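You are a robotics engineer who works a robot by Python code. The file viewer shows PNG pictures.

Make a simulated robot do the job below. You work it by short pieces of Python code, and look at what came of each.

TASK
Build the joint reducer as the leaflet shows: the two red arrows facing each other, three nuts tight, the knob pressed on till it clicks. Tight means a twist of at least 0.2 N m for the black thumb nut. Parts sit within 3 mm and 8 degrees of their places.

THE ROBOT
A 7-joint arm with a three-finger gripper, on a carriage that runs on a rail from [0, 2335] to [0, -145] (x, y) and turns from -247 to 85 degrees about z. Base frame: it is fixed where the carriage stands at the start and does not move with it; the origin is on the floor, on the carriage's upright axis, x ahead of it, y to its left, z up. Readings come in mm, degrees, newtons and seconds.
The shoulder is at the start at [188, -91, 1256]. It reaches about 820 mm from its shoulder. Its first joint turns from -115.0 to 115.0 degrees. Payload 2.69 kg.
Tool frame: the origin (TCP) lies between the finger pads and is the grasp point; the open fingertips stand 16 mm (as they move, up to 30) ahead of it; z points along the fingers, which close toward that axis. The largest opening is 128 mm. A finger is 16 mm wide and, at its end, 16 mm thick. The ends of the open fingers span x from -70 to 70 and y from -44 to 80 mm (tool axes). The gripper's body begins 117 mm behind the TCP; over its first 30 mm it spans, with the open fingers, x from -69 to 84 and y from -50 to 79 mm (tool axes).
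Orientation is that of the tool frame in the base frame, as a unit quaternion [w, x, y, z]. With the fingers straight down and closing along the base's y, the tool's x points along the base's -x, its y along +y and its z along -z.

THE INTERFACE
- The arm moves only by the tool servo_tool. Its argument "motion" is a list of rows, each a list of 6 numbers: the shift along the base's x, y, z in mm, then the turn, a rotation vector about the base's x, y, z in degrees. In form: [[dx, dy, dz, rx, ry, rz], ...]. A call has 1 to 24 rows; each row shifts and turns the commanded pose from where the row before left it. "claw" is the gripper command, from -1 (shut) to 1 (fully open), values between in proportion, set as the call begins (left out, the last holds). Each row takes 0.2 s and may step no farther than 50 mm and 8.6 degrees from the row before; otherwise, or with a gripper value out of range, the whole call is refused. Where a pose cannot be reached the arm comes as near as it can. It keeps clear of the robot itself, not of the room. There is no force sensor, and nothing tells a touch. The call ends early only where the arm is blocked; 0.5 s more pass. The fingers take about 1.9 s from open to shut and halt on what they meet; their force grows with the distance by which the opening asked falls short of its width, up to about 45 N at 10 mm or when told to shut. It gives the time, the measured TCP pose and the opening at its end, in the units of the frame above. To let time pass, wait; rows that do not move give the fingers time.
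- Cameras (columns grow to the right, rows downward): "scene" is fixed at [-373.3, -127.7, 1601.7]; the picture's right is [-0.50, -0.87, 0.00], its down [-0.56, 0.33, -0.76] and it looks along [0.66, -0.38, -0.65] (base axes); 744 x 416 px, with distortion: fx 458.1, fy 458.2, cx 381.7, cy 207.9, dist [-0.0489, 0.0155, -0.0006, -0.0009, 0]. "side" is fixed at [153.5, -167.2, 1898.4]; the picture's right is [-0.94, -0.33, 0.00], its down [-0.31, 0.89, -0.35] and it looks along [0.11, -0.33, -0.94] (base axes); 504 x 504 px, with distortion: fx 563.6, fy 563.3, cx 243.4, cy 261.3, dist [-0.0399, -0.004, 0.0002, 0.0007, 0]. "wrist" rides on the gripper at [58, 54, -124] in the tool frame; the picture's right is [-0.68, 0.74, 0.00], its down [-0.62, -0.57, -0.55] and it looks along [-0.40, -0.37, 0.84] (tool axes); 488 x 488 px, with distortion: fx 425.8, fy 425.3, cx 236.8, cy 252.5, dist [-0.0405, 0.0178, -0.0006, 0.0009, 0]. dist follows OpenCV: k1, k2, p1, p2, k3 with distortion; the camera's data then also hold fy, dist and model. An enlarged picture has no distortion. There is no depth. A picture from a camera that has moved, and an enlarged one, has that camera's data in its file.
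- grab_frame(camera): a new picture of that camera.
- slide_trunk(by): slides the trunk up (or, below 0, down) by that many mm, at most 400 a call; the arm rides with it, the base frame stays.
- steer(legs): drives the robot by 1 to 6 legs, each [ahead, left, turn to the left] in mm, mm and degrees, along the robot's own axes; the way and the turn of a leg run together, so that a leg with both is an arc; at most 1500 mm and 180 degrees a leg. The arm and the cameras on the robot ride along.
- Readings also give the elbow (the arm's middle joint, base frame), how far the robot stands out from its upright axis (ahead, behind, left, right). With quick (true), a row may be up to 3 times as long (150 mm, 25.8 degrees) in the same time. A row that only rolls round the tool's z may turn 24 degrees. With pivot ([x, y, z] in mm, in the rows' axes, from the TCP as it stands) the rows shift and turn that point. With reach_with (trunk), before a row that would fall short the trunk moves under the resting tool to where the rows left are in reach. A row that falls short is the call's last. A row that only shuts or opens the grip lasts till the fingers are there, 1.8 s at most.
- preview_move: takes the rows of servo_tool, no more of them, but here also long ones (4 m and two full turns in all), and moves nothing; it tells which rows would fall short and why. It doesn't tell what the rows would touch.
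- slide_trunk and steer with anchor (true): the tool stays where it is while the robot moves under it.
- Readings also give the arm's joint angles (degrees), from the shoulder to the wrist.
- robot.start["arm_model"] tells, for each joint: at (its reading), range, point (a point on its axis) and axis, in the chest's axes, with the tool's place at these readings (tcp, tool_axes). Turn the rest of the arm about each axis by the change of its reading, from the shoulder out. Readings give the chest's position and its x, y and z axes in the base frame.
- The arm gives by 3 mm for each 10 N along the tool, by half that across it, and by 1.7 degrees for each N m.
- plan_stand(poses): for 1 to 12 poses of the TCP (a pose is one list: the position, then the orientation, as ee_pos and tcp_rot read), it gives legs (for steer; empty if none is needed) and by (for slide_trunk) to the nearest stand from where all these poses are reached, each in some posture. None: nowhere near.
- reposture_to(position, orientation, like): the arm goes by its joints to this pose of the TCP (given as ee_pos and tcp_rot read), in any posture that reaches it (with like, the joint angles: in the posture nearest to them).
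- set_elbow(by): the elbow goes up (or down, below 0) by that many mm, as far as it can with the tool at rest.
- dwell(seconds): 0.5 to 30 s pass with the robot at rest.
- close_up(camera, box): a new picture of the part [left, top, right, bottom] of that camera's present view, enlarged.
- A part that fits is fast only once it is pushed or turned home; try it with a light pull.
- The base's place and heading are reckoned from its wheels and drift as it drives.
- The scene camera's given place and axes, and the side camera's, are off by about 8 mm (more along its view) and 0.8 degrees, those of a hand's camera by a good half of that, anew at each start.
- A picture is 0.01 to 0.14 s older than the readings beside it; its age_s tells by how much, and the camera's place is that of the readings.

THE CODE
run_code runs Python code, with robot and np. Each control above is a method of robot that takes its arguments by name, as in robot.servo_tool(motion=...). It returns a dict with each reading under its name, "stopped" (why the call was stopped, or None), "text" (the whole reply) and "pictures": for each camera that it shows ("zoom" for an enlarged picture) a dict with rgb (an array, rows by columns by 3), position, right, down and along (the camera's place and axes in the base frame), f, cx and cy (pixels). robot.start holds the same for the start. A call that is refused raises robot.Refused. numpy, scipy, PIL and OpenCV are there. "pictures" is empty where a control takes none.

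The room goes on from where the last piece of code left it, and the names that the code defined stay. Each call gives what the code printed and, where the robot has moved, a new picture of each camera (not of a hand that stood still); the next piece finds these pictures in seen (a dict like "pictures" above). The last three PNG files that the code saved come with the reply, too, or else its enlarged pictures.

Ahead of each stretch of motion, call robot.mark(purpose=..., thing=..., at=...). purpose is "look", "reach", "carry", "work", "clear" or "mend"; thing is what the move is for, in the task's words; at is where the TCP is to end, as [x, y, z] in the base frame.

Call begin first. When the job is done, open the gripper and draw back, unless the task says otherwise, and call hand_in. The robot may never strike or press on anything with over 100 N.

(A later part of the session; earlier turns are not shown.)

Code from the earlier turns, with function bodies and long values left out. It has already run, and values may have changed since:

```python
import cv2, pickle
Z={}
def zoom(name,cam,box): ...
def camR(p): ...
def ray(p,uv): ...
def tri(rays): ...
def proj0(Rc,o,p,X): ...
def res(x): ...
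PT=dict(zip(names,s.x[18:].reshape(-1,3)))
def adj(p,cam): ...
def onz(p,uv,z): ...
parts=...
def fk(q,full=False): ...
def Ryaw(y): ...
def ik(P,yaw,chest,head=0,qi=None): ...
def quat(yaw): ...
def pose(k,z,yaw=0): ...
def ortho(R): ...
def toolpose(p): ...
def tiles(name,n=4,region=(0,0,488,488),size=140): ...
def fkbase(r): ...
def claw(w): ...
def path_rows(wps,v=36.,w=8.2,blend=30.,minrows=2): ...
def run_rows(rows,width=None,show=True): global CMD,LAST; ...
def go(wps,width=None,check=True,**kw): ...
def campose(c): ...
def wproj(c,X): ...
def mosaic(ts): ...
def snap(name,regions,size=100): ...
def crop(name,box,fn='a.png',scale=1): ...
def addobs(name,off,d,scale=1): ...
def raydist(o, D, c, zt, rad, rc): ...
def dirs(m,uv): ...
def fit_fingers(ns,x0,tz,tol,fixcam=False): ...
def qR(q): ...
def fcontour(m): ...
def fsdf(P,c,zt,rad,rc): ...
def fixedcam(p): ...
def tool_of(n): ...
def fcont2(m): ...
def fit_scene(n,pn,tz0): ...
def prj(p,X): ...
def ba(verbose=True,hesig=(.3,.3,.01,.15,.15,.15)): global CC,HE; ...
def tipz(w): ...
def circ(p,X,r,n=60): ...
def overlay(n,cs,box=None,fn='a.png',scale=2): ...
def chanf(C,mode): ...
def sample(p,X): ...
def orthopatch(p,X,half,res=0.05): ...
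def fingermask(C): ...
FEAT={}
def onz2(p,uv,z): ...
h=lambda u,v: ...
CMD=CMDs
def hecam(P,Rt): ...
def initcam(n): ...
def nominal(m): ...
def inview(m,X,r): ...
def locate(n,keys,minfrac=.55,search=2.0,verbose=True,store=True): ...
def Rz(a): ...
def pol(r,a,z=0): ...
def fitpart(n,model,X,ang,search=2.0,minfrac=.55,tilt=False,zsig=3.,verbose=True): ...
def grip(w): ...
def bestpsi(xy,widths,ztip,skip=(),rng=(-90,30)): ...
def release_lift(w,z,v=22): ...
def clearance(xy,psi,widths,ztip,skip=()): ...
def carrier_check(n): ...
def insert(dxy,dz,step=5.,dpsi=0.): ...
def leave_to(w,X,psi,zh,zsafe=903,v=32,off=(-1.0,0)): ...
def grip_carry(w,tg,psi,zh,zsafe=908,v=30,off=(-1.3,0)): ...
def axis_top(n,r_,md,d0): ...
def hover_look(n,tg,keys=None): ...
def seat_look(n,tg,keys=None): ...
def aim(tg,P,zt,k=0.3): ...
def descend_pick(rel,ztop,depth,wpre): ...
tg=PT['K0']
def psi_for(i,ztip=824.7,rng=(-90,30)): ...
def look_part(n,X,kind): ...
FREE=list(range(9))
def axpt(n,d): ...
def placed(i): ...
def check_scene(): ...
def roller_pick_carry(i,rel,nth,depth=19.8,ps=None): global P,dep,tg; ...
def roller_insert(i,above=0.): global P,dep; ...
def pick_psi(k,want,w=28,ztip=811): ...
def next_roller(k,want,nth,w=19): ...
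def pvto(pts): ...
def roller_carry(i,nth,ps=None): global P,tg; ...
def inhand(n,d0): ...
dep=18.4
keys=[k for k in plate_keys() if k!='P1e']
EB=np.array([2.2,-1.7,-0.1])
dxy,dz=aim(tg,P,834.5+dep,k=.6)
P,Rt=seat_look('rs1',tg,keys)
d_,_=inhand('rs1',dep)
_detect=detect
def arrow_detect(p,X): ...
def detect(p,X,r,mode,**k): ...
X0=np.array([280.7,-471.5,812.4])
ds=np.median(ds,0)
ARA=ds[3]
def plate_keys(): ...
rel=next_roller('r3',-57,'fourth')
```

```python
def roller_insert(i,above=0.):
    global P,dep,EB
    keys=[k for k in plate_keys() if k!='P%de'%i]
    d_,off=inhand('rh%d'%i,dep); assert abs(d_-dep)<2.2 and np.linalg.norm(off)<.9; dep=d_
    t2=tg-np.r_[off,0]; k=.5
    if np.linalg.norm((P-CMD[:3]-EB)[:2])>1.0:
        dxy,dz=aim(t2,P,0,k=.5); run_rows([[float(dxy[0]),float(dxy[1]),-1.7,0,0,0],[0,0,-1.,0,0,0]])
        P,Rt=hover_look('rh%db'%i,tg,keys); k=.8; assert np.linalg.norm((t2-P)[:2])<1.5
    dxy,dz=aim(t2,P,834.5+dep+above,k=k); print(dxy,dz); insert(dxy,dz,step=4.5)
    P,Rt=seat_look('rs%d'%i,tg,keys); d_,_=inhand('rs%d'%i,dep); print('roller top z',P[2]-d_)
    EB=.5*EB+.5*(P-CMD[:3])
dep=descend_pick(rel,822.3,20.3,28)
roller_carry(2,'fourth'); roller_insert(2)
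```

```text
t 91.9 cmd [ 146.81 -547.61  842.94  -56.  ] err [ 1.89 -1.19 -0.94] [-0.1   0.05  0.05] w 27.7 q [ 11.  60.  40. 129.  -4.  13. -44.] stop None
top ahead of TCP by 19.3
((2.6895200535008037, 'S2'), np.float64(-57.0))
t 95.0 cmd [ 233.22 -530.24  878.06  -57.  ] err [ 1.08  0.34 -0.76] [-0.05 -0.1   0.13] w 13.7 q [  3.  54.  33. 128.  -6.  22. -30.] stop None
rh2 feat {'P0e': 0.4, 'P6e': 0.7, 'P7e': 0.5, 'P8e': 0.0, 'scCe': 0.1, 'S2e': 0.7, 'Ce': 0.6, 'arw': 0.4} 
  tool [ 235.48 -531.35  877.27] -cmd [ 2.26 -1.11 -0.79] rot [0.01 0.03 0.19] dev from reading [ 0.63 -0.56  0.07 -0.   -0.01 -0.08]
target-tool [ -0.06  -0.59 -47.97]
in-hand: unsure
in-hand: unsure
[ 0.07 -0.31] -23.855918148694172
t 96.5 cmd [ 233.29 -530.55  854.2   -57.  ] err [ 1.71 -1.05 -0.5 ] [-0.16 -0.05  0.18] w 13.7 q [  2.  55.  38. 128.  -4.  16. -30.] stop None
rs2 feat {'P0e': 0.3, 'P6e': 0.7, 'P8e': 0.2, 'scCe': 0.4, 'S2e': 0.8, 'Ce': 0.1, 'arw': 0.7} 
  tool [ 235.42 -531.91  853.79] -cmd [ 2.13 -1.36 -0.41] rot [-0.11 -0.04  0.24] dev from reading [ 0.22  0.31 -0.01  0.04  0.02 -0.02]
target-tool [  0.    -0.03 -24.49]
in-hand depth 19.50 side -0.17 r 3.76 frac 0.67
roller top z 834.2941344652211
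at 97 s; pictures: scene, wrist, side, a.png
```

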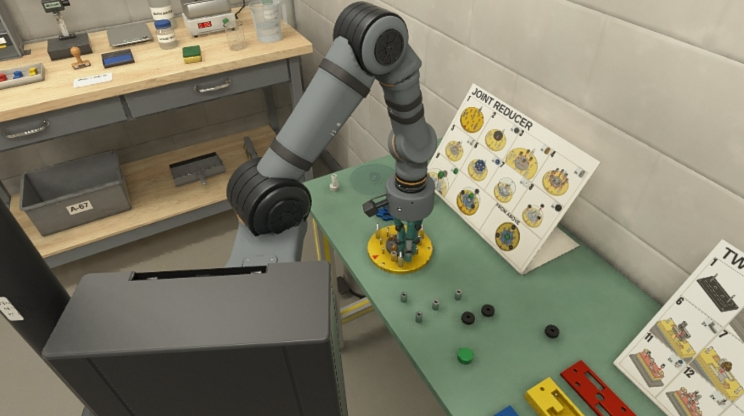

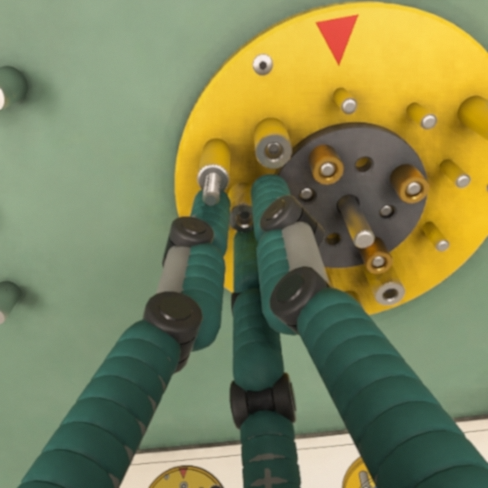

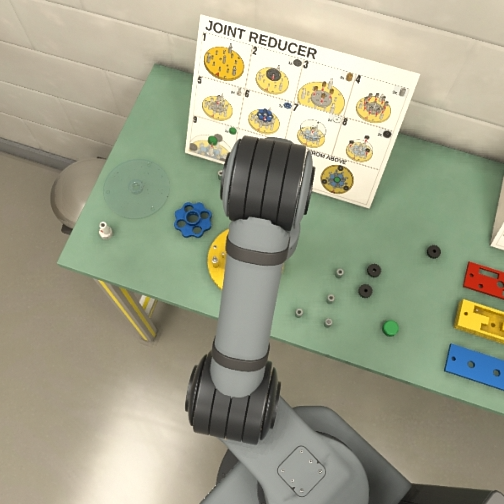

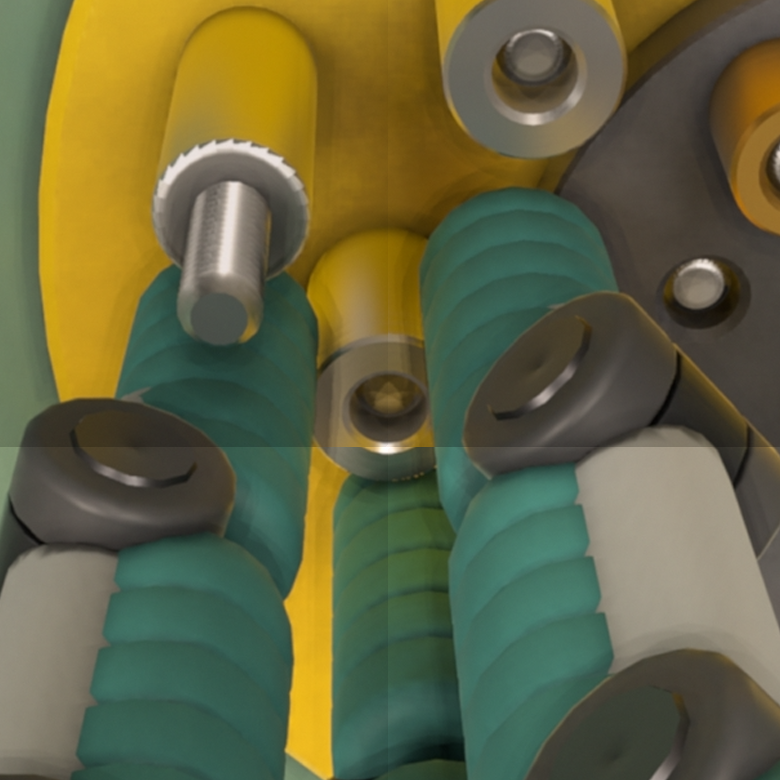

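```python
placed(2); print(psi_for(8))
rel=next_roller('r7',-35,'fifth',w=18.5)
```

```text
((3.3496489111439622, 'S0'), np.float64(-25.0))
pick r7 -34.0 (22.598537263990245, 'r8')
t 99.2 cmd [ 144.05 -467.85  865.    -34.  ] err [ 0.15 -0.25 -0.6 ] [-0.07 -0.22  0.03] w 18.3 q [ -7.  86.  33. 137.  -2.  11. -73.] stop None
tool [ 144.78 -468.45  864.39] part [ 144.45 -467.08  822.3 ] rel [ -0.33   1.37 -42.09] 6.58 0.62
at 99 s; pictures: scene, wrist, side, a.png, b.png
```

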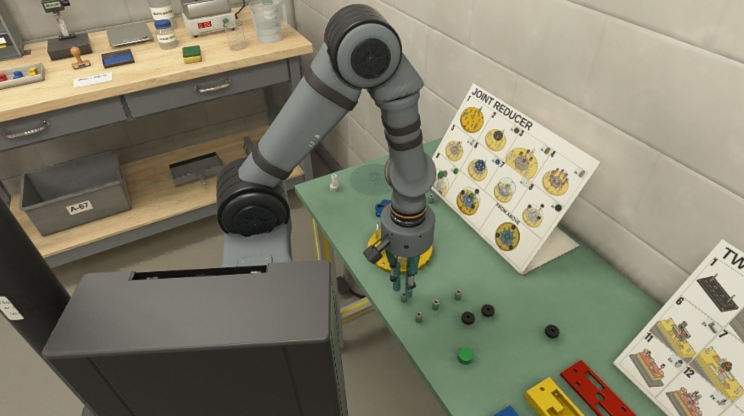

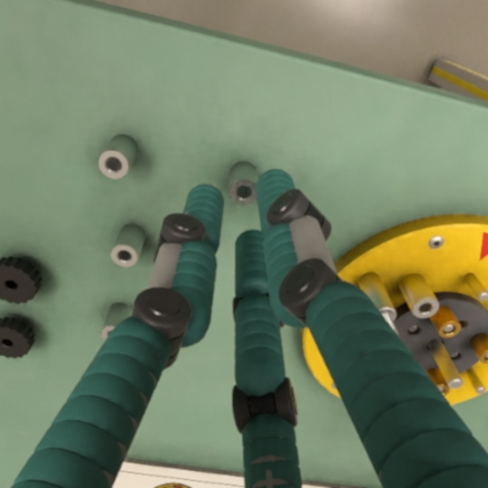

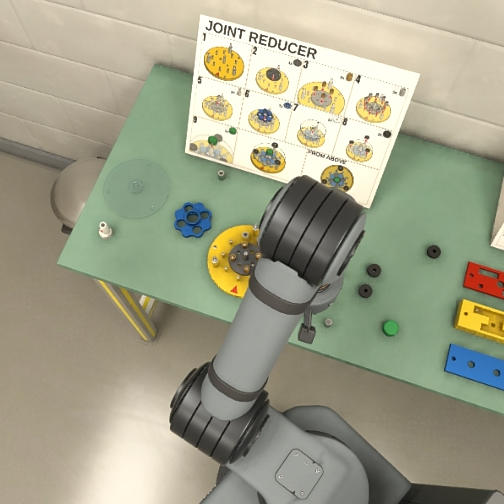

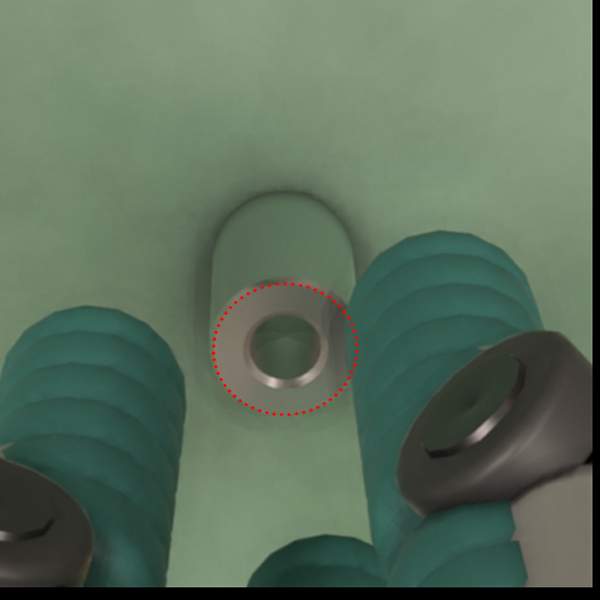

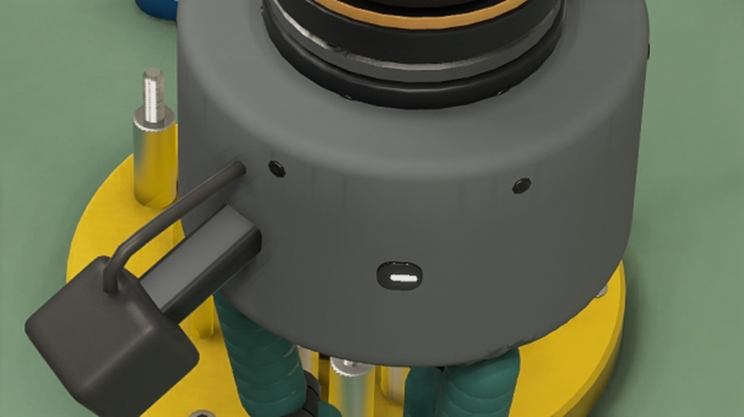

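```python
dep=descend_pick(rel,822.3,20.3,28)
roller_carry(8,'fifth'); roller_insert(8)
```

```text
t 100.5 cmd [ 143.79 -466.75  842.62  -34.  ] err [-0.09 -1.65 -1.22] [-0.07 -0.22  0.03] w 27.5 q [-11.  90.  38. 134.  -1.   8. -73.] stop None
top ahead of TCP by 19.5
((3.3496489111439622, 'S0'), np.float64(-25.0))
t 104.0 cmd [ 308.1  -503.08  878.3   -25.  ] err [ 2.2  -3.02 -3.4 ] [-0.09  0.14 -0.29] w 13.6 q [-17.  64.  37. 118.  -7.  29. -54.] stop None
rh8 feat {'P0e': 0.7, 'P3e': 0.1, 'scBe': 0.4, 'scCe': 0.2, 'S2e': 0.2, 'Ce': 0.8, 'arw': 0.2} 
  tool [ 310.54 -505.46  876.45] -cmd [ 2.44 -2.38 -1.85] rot [-0.06 -0.02 -0.16] dev from reading [ 0.32  0.23  1.12 -0.02  0.01 -0.02]
target-tool [ -0.27   0.85 -47.15]
in-hand depth 18.76 side -0.30 r 3.90 frac 0.73
in-hand depth 18.76 side -0.30 r 3.90 frac 0.73
[0.14 0.54] -23.988711028230114
t 105.6 cmd [ 308.24 -502.54  854.31  -25.  ] err [ 0.66 -2.26 -0.61] [ 0.02  0.11 -0.18] w 13.4 q [-17.  65.  41. 118.  -6.  24. -53.] stop None
rs8 feat {'P0e': 0.4, 'P3e': 0.1, 'scBe': 0.3, 'scCe': 0.3, 'arw': 0.1} 
  tool [ 310.09 -503.86  853.93] -cmd [ 1.85 -1.32 -0.38] rot [-0.06  0.03 -0.24] dev from reading [ 1.26  0.19  0.01 -0.02 -0.    0.01]
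target-tool [  0.17  -0.75 -24.63]
in-hand depth 18.40 side -0.37 r 3.74 frac 0.60
roller top z 835.5268498302622
at 106 s; pictures: scene, wrist, side, a.png
```

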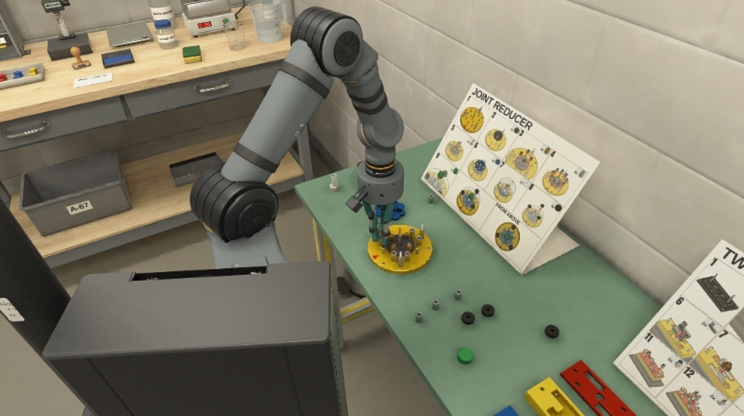

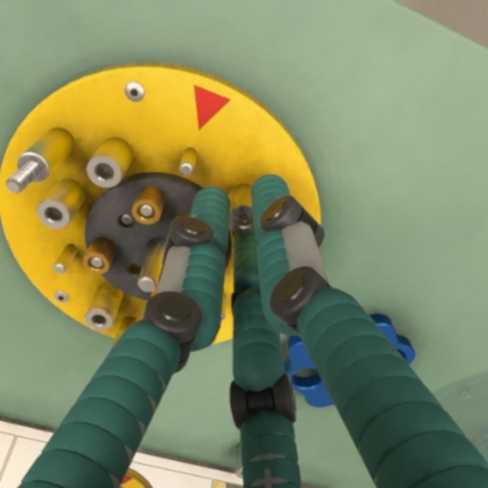

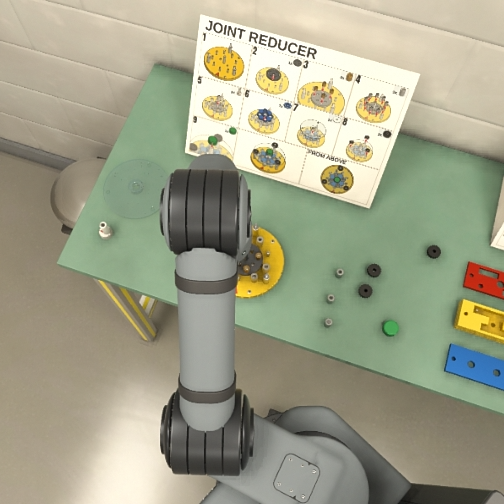

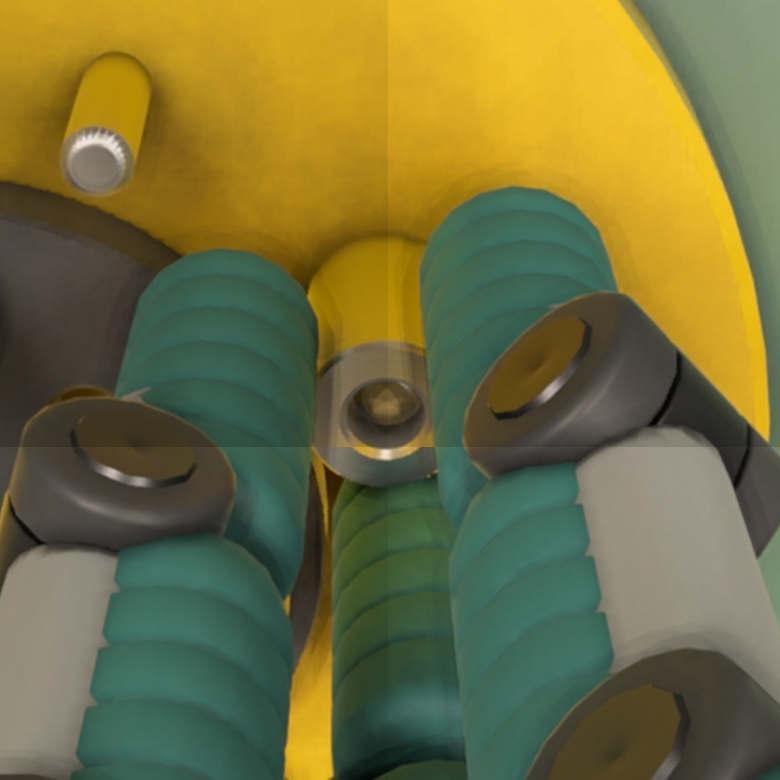

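```python
placed(8)
for zt in (825,832,835.4): print(zt,psi_for(7,zt),psi_for(7,zt,(-60,60)))
print([(ps,np.round(clearance(PT['P7e'],ps,(13.5,),826,('P7',))[0],1),np.round(clearance(PT['P7e'],ps,(18.,),826,('P7',))[0],1),clearance(PT['P7e'],ps,(18.,),826,('P7',))[1],np.round(clearance(PT['P7e'],ps,(18.,),835.4,('P7',))[0],1)) for ps in range(0,50,3)])
rel=next_roller('r8',-10,'sixth',w=18.5)
```

```text
825 ((0.3219417976112524, 'S0'), np.float64(15.0)) ((0.3219417976112524, 'S0'), np.float64(15.0))
832 ((0.3219417976112524, 'S0'), np.float64(15.0)) ((0.3219417976112524, 'S0'), np.float64(15.0))
835.4 ((7.342777428760154, 'S0'), np.float64(-80.0)) ((7.342777428760154, 'S0'), np.float64(40.0))
[(0, np.float64(-5.1), np.float64(-5.1), 'S0t-knuckle', np.float64(-3.7)), (3, np.float64(-3.9), np.float64(-3.9), 'S0t-knuckle', np.float64(-2.9)), (6, np.float64(-2.8), np.float64(-2.8), 'S0t-knuckle', np.float64(-2.2)), (9, np.float64(-1.6), np.float64(-1.6), 'S0t-knuckle', np.float64(-1.3)), (12, np.float64(-0.5), np.float64(-0.5), 'S0t-knuckle', np.float64(-0.5)), (15, np.float64(0.5), np.float64(0.4), 'S0', np.float64(0.4)), (18, np.float64(1.6), np.float64(0.3), 'P8', np.float64(1.2)), (21, np.float64(2.1), np.float64(-0.1), 'P8', np.float64(2.1)), (24, np.float64(1.9), np.float64(-0.3), 'P8', np.float64(3.0)), (27, np.float64(1.8), np.float64(-0.5), 'P8', np.float64(3.9)), (30, np.float64(1.7), np.float64(-0.5), 'P8', np.float64(4.8)), (33, np.float64(1.8), np.float64(-0.5), 'P8', np.float64(5.7)), (36, np.float64(1.9), np.float64(-0.3), 'P8', np.float64(6.6)), (39, np.float64(1.3), np.float64(-0.1), 'P8', np.float64(7.4)), (42, np.float64(0.6), np.float64(0.2), 'P8', np.float64(7.2)), (45, np.float64(-0.2), np.float64(-0.3), 'K3', np.float64(6.3)), (48, np.float64(-1.0),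 np.float64(-1.2), 'K3', np.float64(5.4))]
pick r8 -10.0 (20.057045482887418, 'r6')
t 109.1 cmd [  84.53 -467.65  865.    -10.  ] err [ 1.07 -0.55 -1.7 ] [-0.01 -0.11  0.13] w 18.7 q [  -2.   92.   34.  136.   -3.   12. -109.] stop None
tool [  85.27 -468.7   863.18] part [  84.96 -467.45  822.3 ] rel [ -0.32   1.25 -40.88] 6.6 0.77
at 109 s; pictures: scene, wrist, side, a.png, b.png
```

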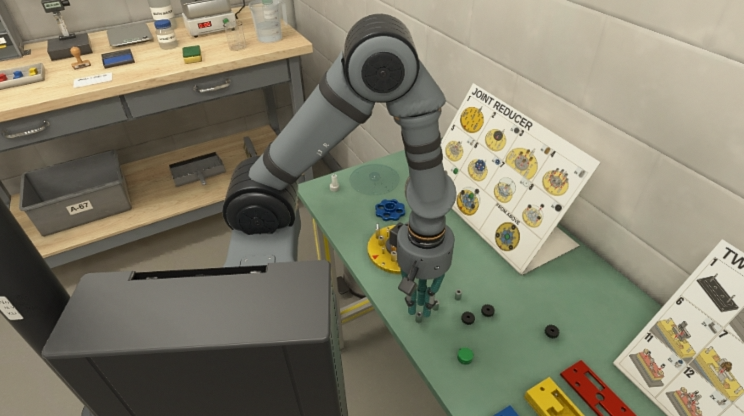

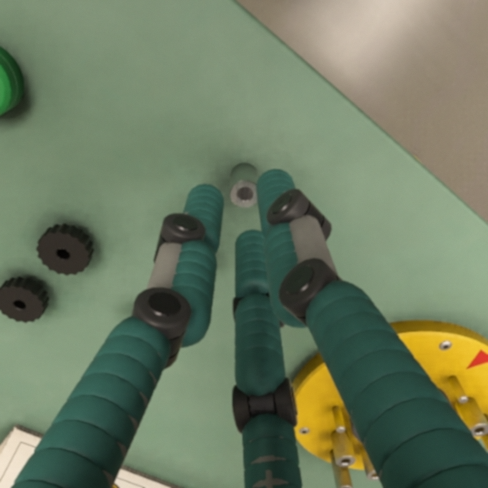

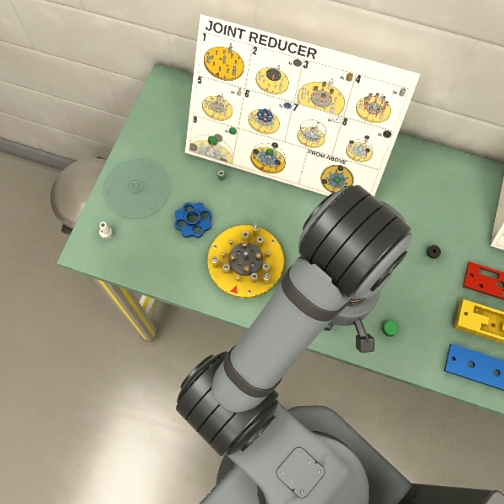

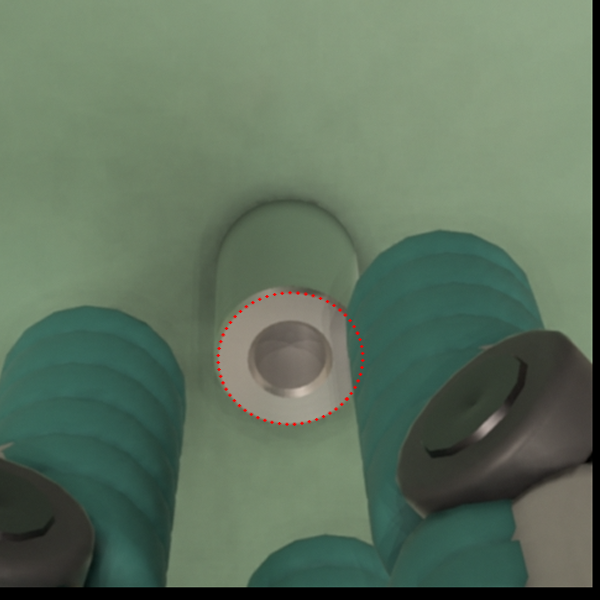

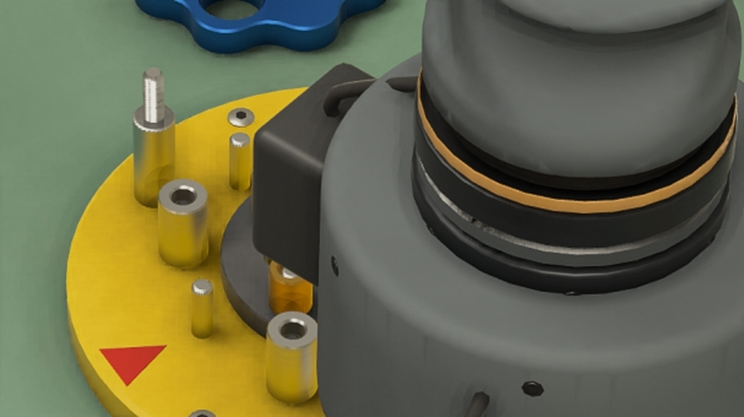

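```python
dep=descend_pick(rel,822.3,22.3,28)
roller_carry(7,'sixth',ps=33.)
```

```text
t 110.6 cmd [  84.28 -466.65  844.86  -10.  ] err [ 2.02 -1.85 -0.46] [-0.01 -0.11  0.13] w 27.7 q [  -2.   93.   38.  135.   -1.    8. -108.] stop None
top ahead of TCP by 22.0
((0.3219417976112524, 'S0'), np.float64(15.0))
t 114.5 cmd [ 324.02 -530.42  880.82   33.  ] err [ 1.98 -1.08 -2.42] [ 0.14 -0.08 -0.12] w 13.2 q [ -10.   55.   39.  114.   -8.   32. -111.] stop None
rh7 feat {'P0e': 0.8, 'P6e': 0.2, 'scBe': 0.1, 'arw': 0.6} 
  tool [ 326.62 -532.26  879.05] -cmd [ 2.6  -1.84 -1.77] rot [ 0.21 -0.03 -0.11] dev from reading [ 0.67 -1.05  0.45 -0.02  0.01 -0.  ]
target-tool [ -0.59   0.41 -49.75]
in-hand depth 21.34 side -0.17 r 3.88 frac 0.85
at 115 s; pictures: scene, wrist, side, a.png
```

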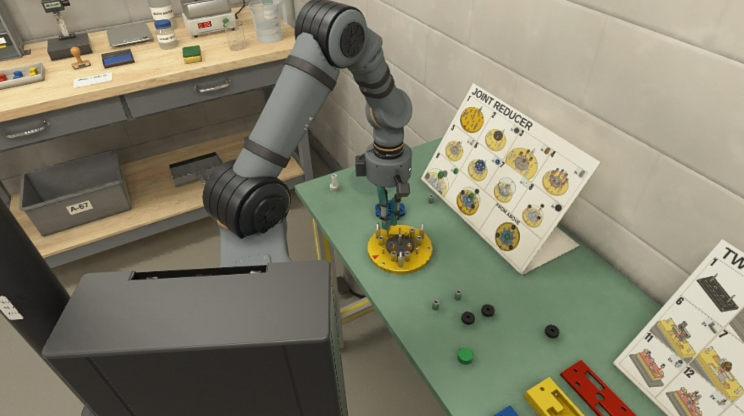

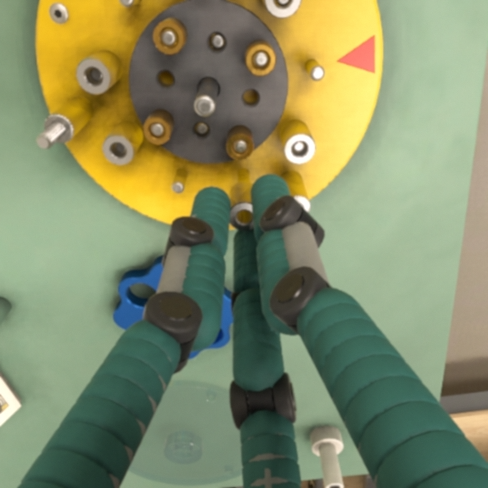

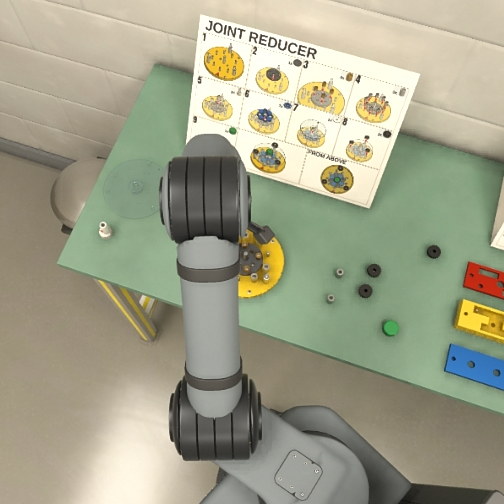

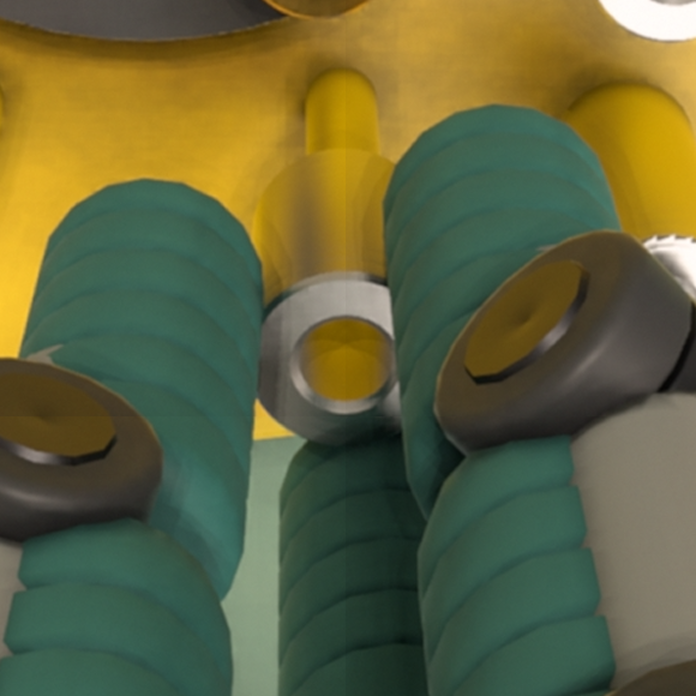

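```python
roller_insert(7,above=6.0)
```

```text
in-hand depth 21.34 side -0.17 r 3.88 frac 0.85
[-0.27  0.38] -17.93339227559045
t 115.9 cmd [ 323.75 -530.04  862.89   33.  ] err [ 1.55 -0.56 -0.09] [ 0.07 -0.22 -0.12] w 13.2 q [ -14.   60.   42.  112.   -7.   30. -112.] stop None
rs7 feat {'P0e': 0.6, 'P6e': 0.2, 'scBe': 0.1, 'arw': 0.5} 
  tool [ 325.06 -531.56  862.65] -cmd [ 1.31 -1.52 -0.23] rot [ 0.06 -0.15 -0.13] dev from reading [ 0.48 -0.15 -0.05 -0.    0.01  0.01]
target-tool [  0.97  -0.28 -33.35]
in-hand depth 21.26 side -0.16 r 3.88 frac 0.62
roller top z 841.3918460120028
at 116 s; pictures: scene, wrist, side, a.png
```

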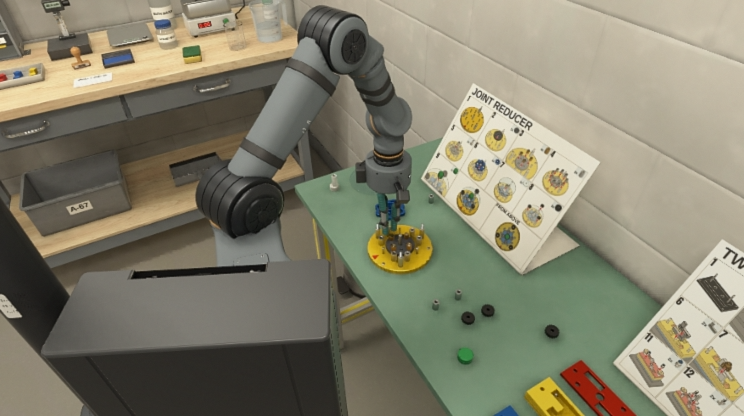

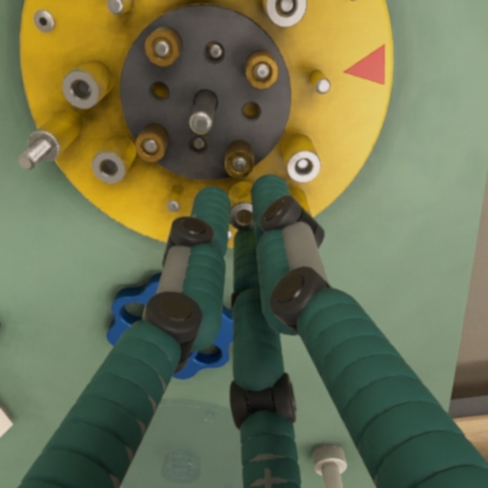

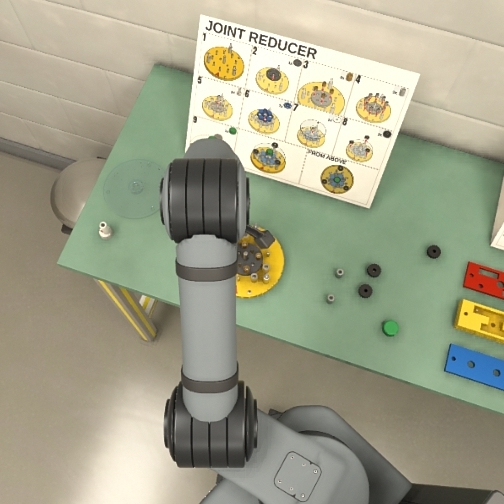

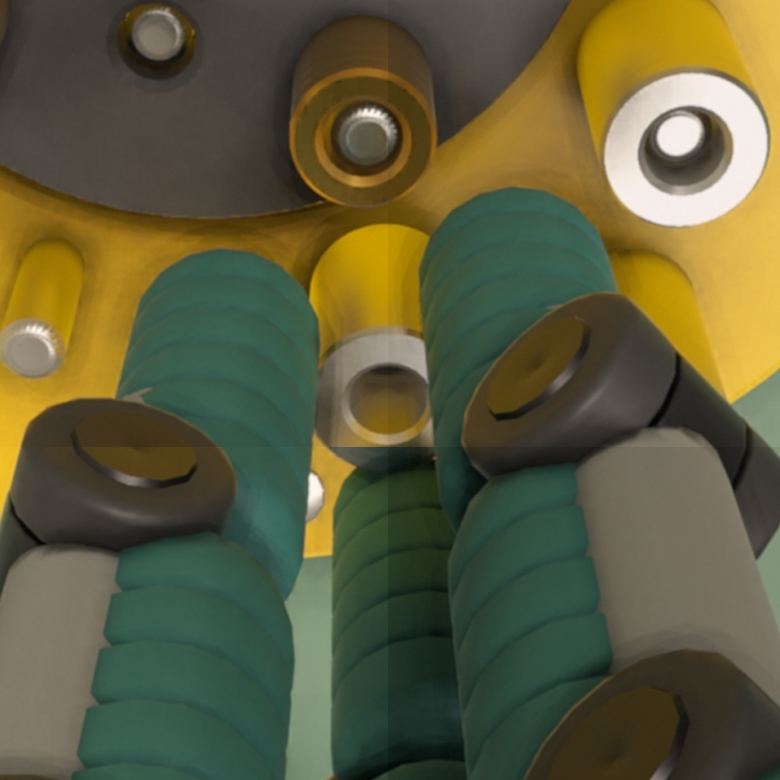

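```python
placed(7)
print([(ps,np.round(clearance(PT['P3e'],ps,(18.5,),826,('P3',))[0],1),np.round(clearance(PT['P3e'],ps,(18.5,),835.4,('P3',))[0],1)) for ps in range(-40,40,5)])
rel=next_roller('r4',20,'seventh',w=19)
```

```text
[(-40, np.float64(-9.1), np.float64(18.4)), (-35, np.float64(-7.7), np.float64(19.2)), (-30, np.float64(-6.3), np.float64(20.2)), (-25, np.float64(-4.8), np.float64(21.4)), (-20, np.float64(-3.3), np.float64(22.6)), (-15, np.float64(-1.8), np.float64(23.9)), (-10, np.float64(-0.8), np.float64(24.6)), (-5, np.float64(-0.6), np.float64(24.8)), (0, np.float64(-0.2), np.float64(25.3)), (5, np.float64(-0.6), np.float64(24.8)), (10, np.float64(-0.8), np.float64(24.6)), (15, np.float64(-0.6), np.float64(24.0)), (20, np.float64(-0.2), np.float64(22.6)), (25, np.float64(0.2), np.float64(21.4)), (30, np.float64(-1.3), np.float64(20.2)), (35, np.float64(-2.8), np.float64(19.2))]
pick r4 20.0 (23.226097994003247, 'r6')
t 119.4 cmd [  91.24 -573.58  865.     20.  ] err [-0.44 -1.62 -1.6 ] [ 0.07  0.25 -0.08] w 18.5 q [   8.   73.   40.  117.   -7.   26. -132.] stop None
tool [  90.94 -574.37  863.47] part [  90.7  -573.14  822.3 ] rel [ -0.24   1.23 -41.17] 6.59 0.77
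at 119 s; pictures: scene, wrist, side, a.png, b.png
```

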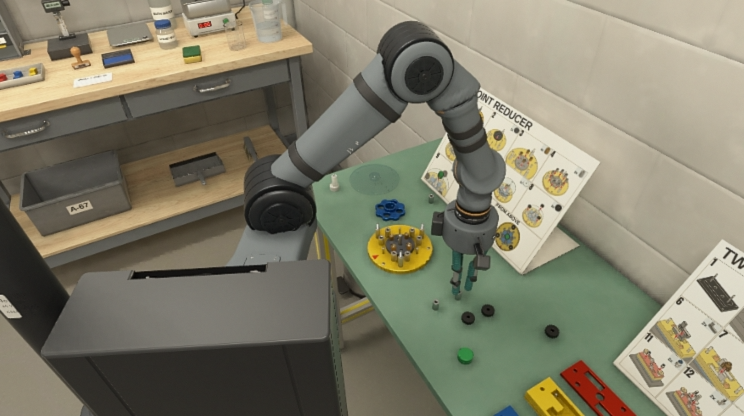

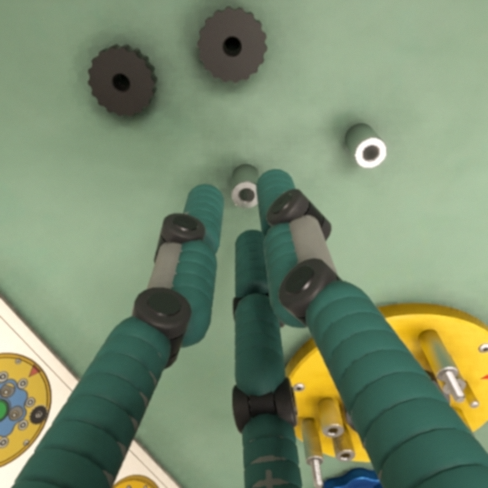

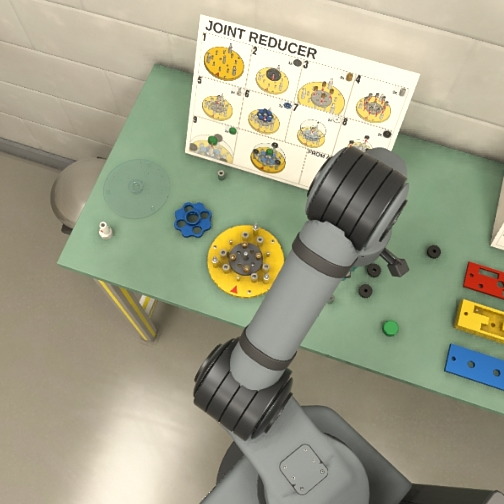

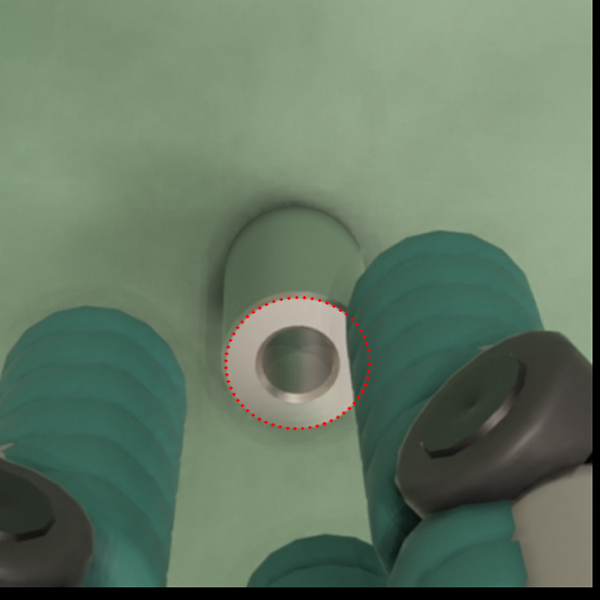

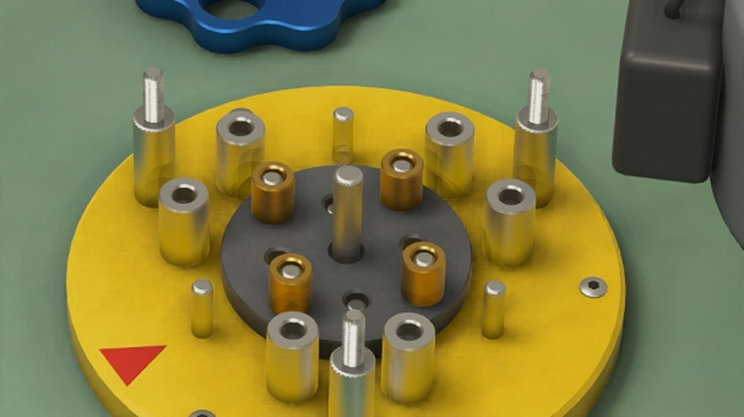

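```python
dep=descend_pick(rel,822.3,22.3,28)
roller_carry(3,'seventh',ps=0.); roller_insert(3,above=6.0+(21.3-dep+.6)*0.5)
```

```text
t 120.9 cmd [  91.05 -572.6   844.81   20.  ] err [ 1.55 -1.1  -2.01] [ 0.07  0.25 -0.19] w 27.8 q [   8.   73.   44.  117.   -6.   22. -131.] stop None
top ahead of TCP by 20.6
((0.26500125034581146, 'K1'), np.float64(24.0))
t 124.1 cmd [ 239.26 -561.45  879.45    0.  ] err [ 1.34 -0.75 -2.35] [-0.23 -0.11 -0.11] w 13.7 q [ -6.  64.  38. 114.  -8.  32. -92.] stop None
rh3 feat {'P0e': 0.2, 'P6e': 0.2, 'scAe': 0.5, 'scCe': 1.1, 'S2e': 0.2, 'Ce': 1.4, 'arw': 0.3} 
  tool [ 240.97 -563.09  878.71] -cmd [ 1.71 -1.64 -0.74] rot [-0.09 -0.13 -0.04] dev from reading [ 0.98 -0.66  1.16 -0.04  0.02  0.02]
target-tool [ -0.05   0.17 -49.41]
in-hand depth 21.25 side 0.02 r 3.90 frac 0.71
in-hand depth 21.25 side 0.02 r 3.90 frac 0.71
[-0.04  0.07] -16.56681615408104
t 125.6 cmd [ 239.22 -561.38  862.88    0.  ] err [-0.22 -1.42 -2.18] [-0.11 -0.11 -0.11] w 13.7 q [ -6.  65.  41. 114.  -7.  29. -91.] stop None
rs3 feat {'P0e': 0.5, 'scAe': 0.3, 'scCe': 1.1, 'S2e': 0.7} 
  tool [ 240.55 -562.95  861.25] -cmd [ 1.32 -1.57 -1.63] rot [ 0.03 -0.23 -0.04] dev from reading [ 0.65 -0.36  0.31 -0.03  0.01 -0.02]
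target-tool [  0.37   0.03 -31.95]
in-hand depth 21.09 side -0.15 r 3.72 frac 0.58
roller top z 840.1668308107629
at 126 s; pictures: scene, wrist, side, a.png
```

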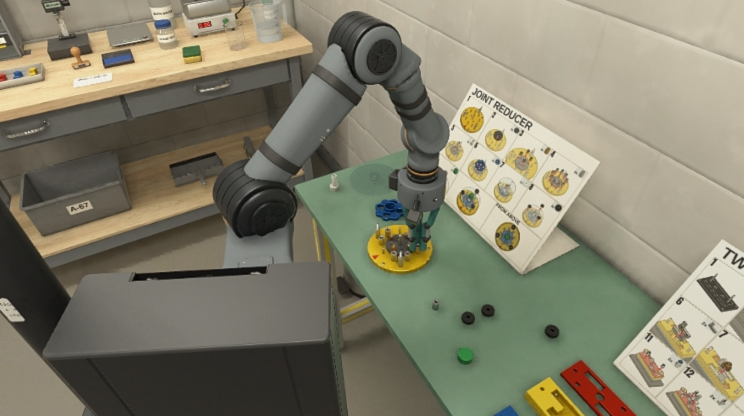

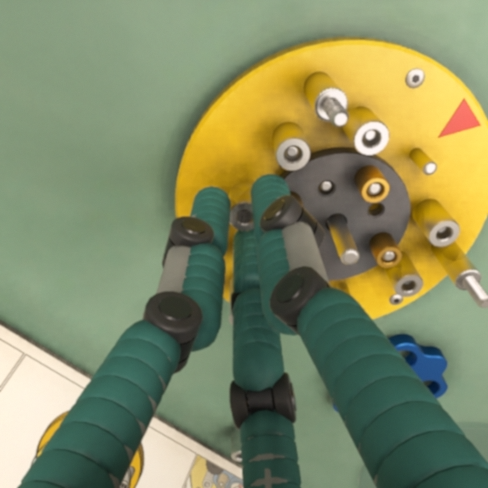

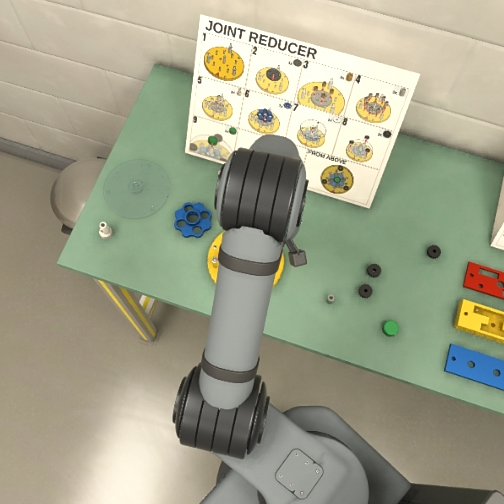

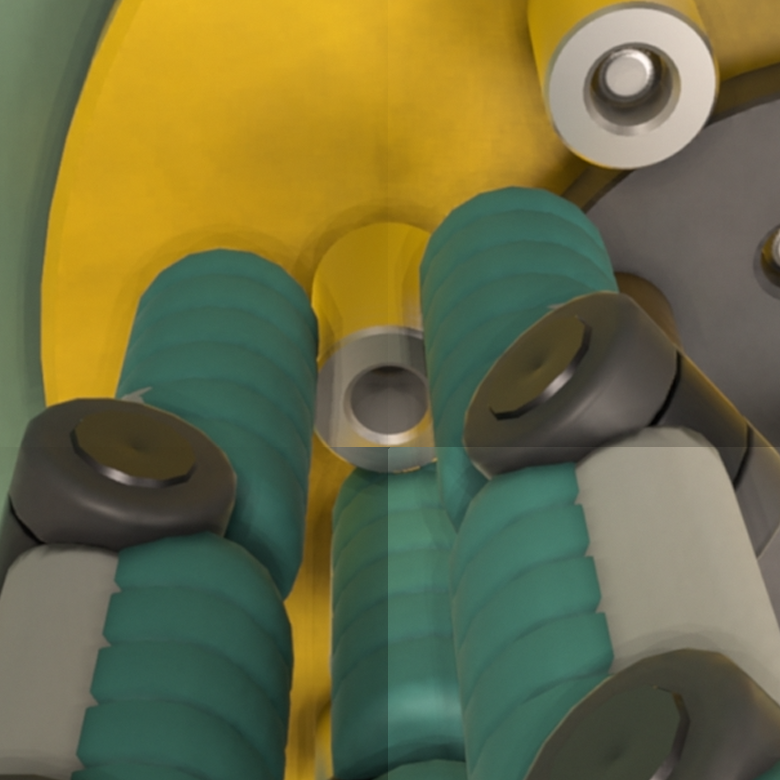

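```python
placed(3); print(psi_for(0))
rel=next_roller('r6',-20,'eighth',w=18)
```

```text
((3.28701117991411, 'K0'), np.float64(-39.0))
pick r6 -20.0 (85.56732479827244, 'plate')
t 128.5 cmd [  93.46 -515.94  865.    -20.  ] err [ 2.04 -1.66 -1.8 ] [ 0.23 -0.04 -0.04] w 17.4 q [  0.  85.  36. 126.  -5.  20. -95.] stop None
tool [  94.7  -517.29  863.35] part [  94.19 -516.5   822.3 ] rel [ -0.51   0.79 -41.05] 6.61 0.67
at 129 s; pictures: scene, wrist, side, a.png, b.png
```

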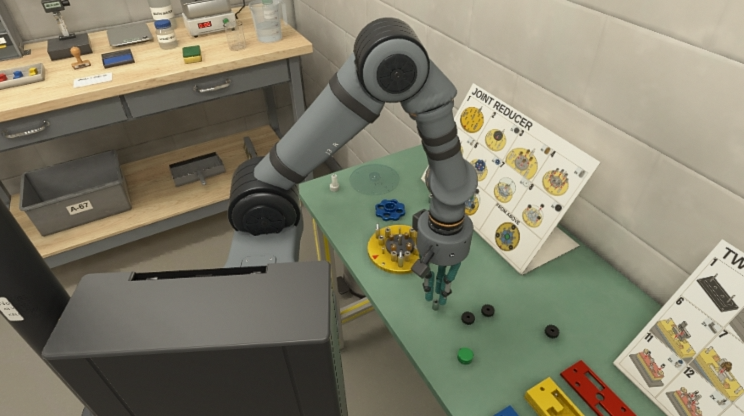

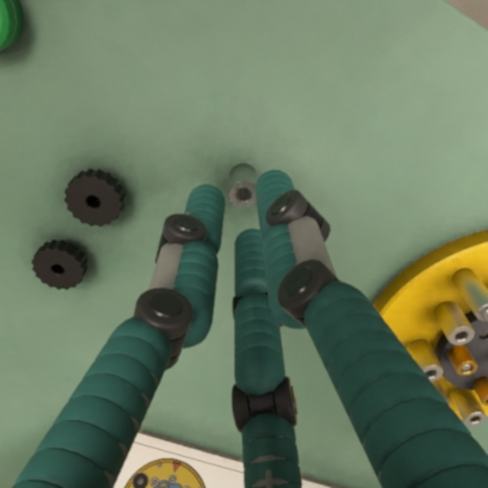

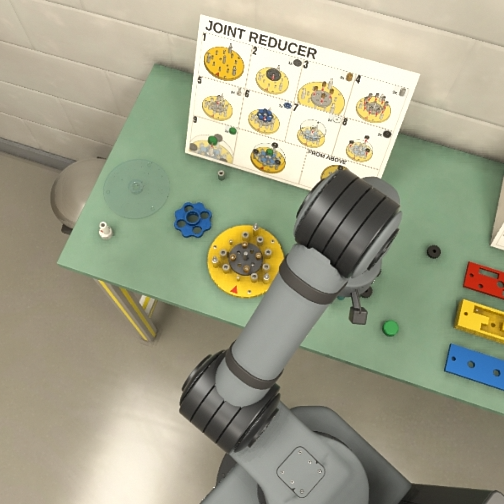

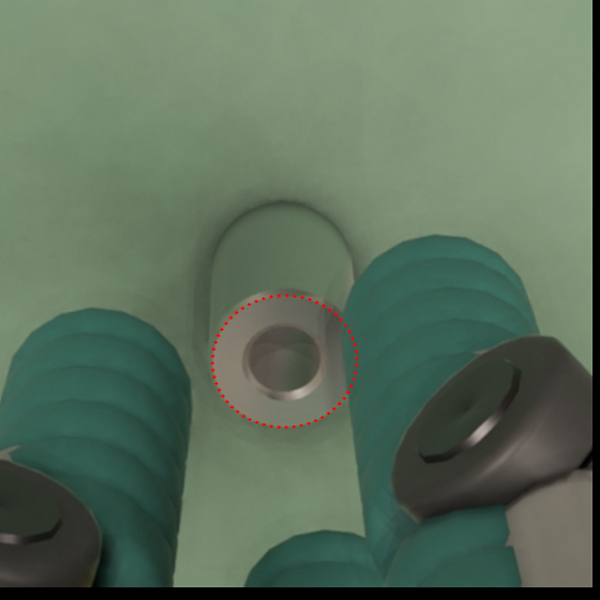

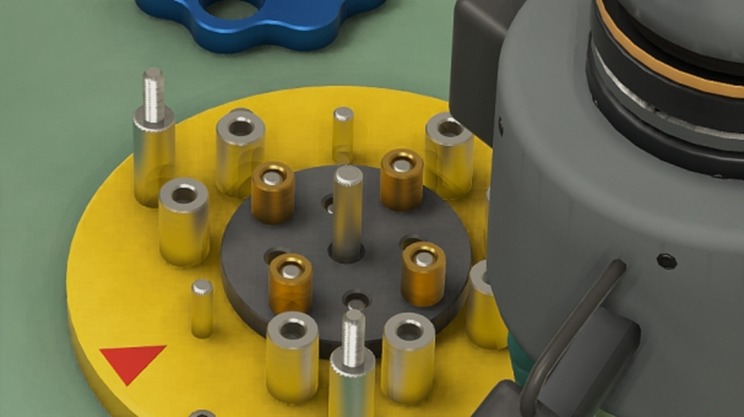

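```python
dep=descend_pick(rel,822.3,20.8,28)
roller_carry(0,'eighth'); roller_insert(0)
```

```text
t 130.0 cmd [  93.05 -515.31  843.33  -20.  ] err [ 1.15 -1.79 -3.33] [ 0.21 -0.15  0.08] w 27.6 q [ -0.  85.  41. 126.  -4.  16. -94.] stop None
top ahead of TCP by 18.2
((3.28701117991411, 'K0'), np.float64(-39.0))
t 133.4 cmd [ 279.19 -492.36  877.02  -39.  ] err [ 2.01 -0.64 -0.52] [ 0.04  0.11 -0.01] w 13.7 q [-18.  70.  35. 123.  -6.  26. -45.] stop None
rh0 feat {'scAe': 0.8, 'scCe': 0.3, 'S0e': 0.5, 'S2e': 0.2, 'arw': 0.2} 
  tool [ 280.93 -493.14  876.41] -cmd [ 1.74 -0.78 -0.61] rot [ 0.11 -0.13  0.1 ] dev from reading [-0.16 -0.38  0.54 -0.02  0.01 -0.03]
target-tool [ -0.25  -0.74 -47.11]
in-hand depth 19.02 side 0.23 r 3.89 frac 0.65
in-hand depth 19.02 side 0.23 r 3.89 frac 0.65
[-0.35 -0.4 ] -22.718932080349305
t 135.1 cmd [ 278.84 -492.76  854.3   -39.  ] err [ 1.26 -0.94  1.  ] [-0.15 -0.07  0.21] w 13.7 q [-18.  71.  40. 122.  -5.  21. -44.] stop None
rs0 feat {'scCe': 0.4, 'S0e': 0.4, 'S2e': 0.1, 'arw': 0.5} 
  tool [ 280.3  -493.77  854.02] -cmd [ 1.45 -1.01 -0.28] rot [ 0.05 -0.07  0.18] dev from reading [ 0.4   0.16 -0.4  -0.    0.01  0.02]
target-tool [  0.39  -0.11 -24.72]
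in-hand depth 18.54 side 0.16 r 3.78 frac 0.62
roller top z 835.4798457806561
at 135 s; pictures: scene, wrist, side, a.png
```

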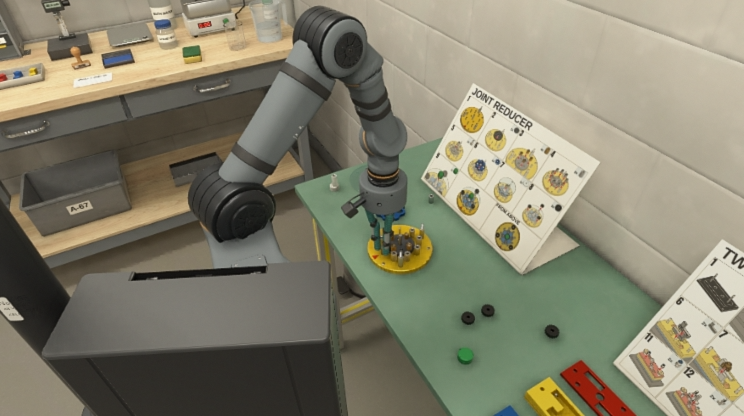

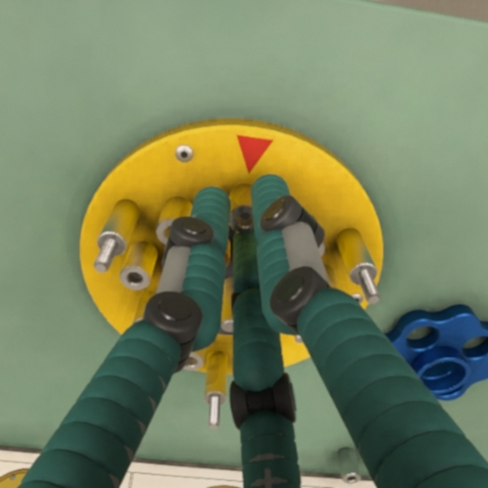

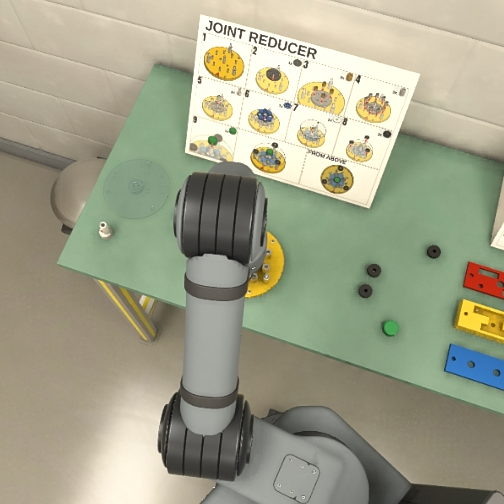

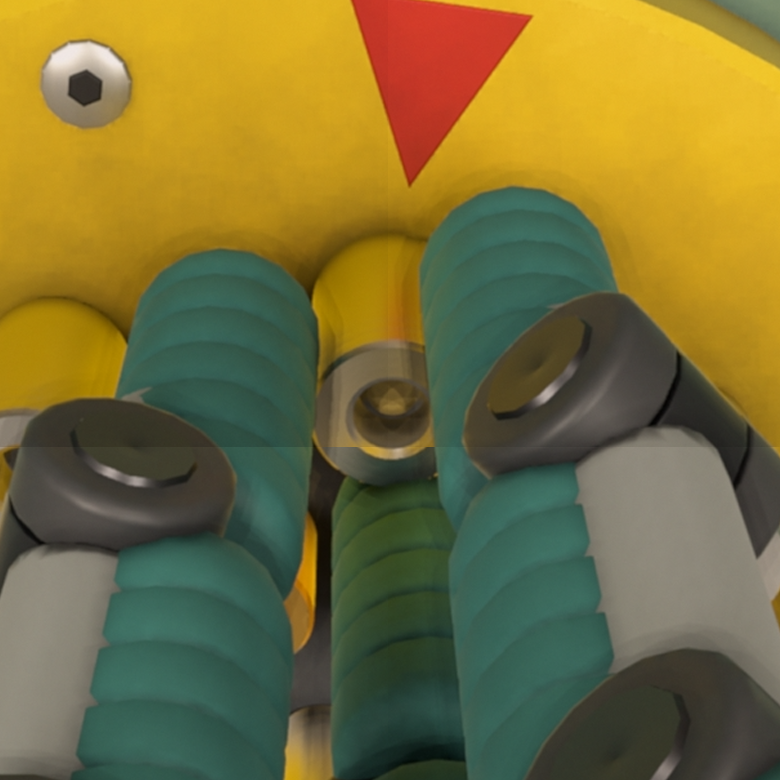

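```python
placed(0); print(psi_for(6))
S0=adj(robot.start['pictures']['side'],'side'); C0=adj(robot.start['pictures']['scene'],'scene')
for k in ('lTL','lTR','lBL','lBR','n0','n1','n2','knob','cover'):
    a,b=parts[k]; X,e=tri([ray(S0,a),ray(C0,b)]); PT[k]=X; print(k,X,np.round(e,1))
rel=next_roller('r0',-6,'ninth',w=18.5)
```

```text
((6.338598787359299, 'P5'), np.float64(-70.0))
lTL [ 491.24 -887.99 1063.56] [0.1 0.1]
lTR [  72.48 -888.95 1066.81] [0.6 0.6]
lBL [ 486.36 -732.82  815.  ] [0.9 0.9]
lBR [  68.62 -737.63  809.37] [0.7 0.7]
n0 [  27.55 -603.6   815.79] [0.5 0.5]
n1 [  33.14 -555.36  814.32] [0.3 0.3]
n2 [ -78.3  -683.12  814.86] [0.4 0.4]
knob [ -33.45 -497.94  814.51] [0.7 0.7]
cover [ 560.12 -624.2   808.42] [0.2 0.2]
pick r0 -6.0 (99.13530682955846, 'plate')
t 138.6 cmd [ 393.18 -706.43  865.     -6.  ] err [-0.58 -3.07 -3.1 ] [ 0.11 -0.12 -0.07] w 18.8 q [ 16.  23.  64.  57. -18.  68. -76.] stop None
tool [ 392.54 -709.23  863.03] part [ 393.14 -706.78  822.3 ] rel [  0.6    2.45 -40.73] 6.97 0.62
at 139 s; pictures: scene, wrist, side, a.png, b.png
```

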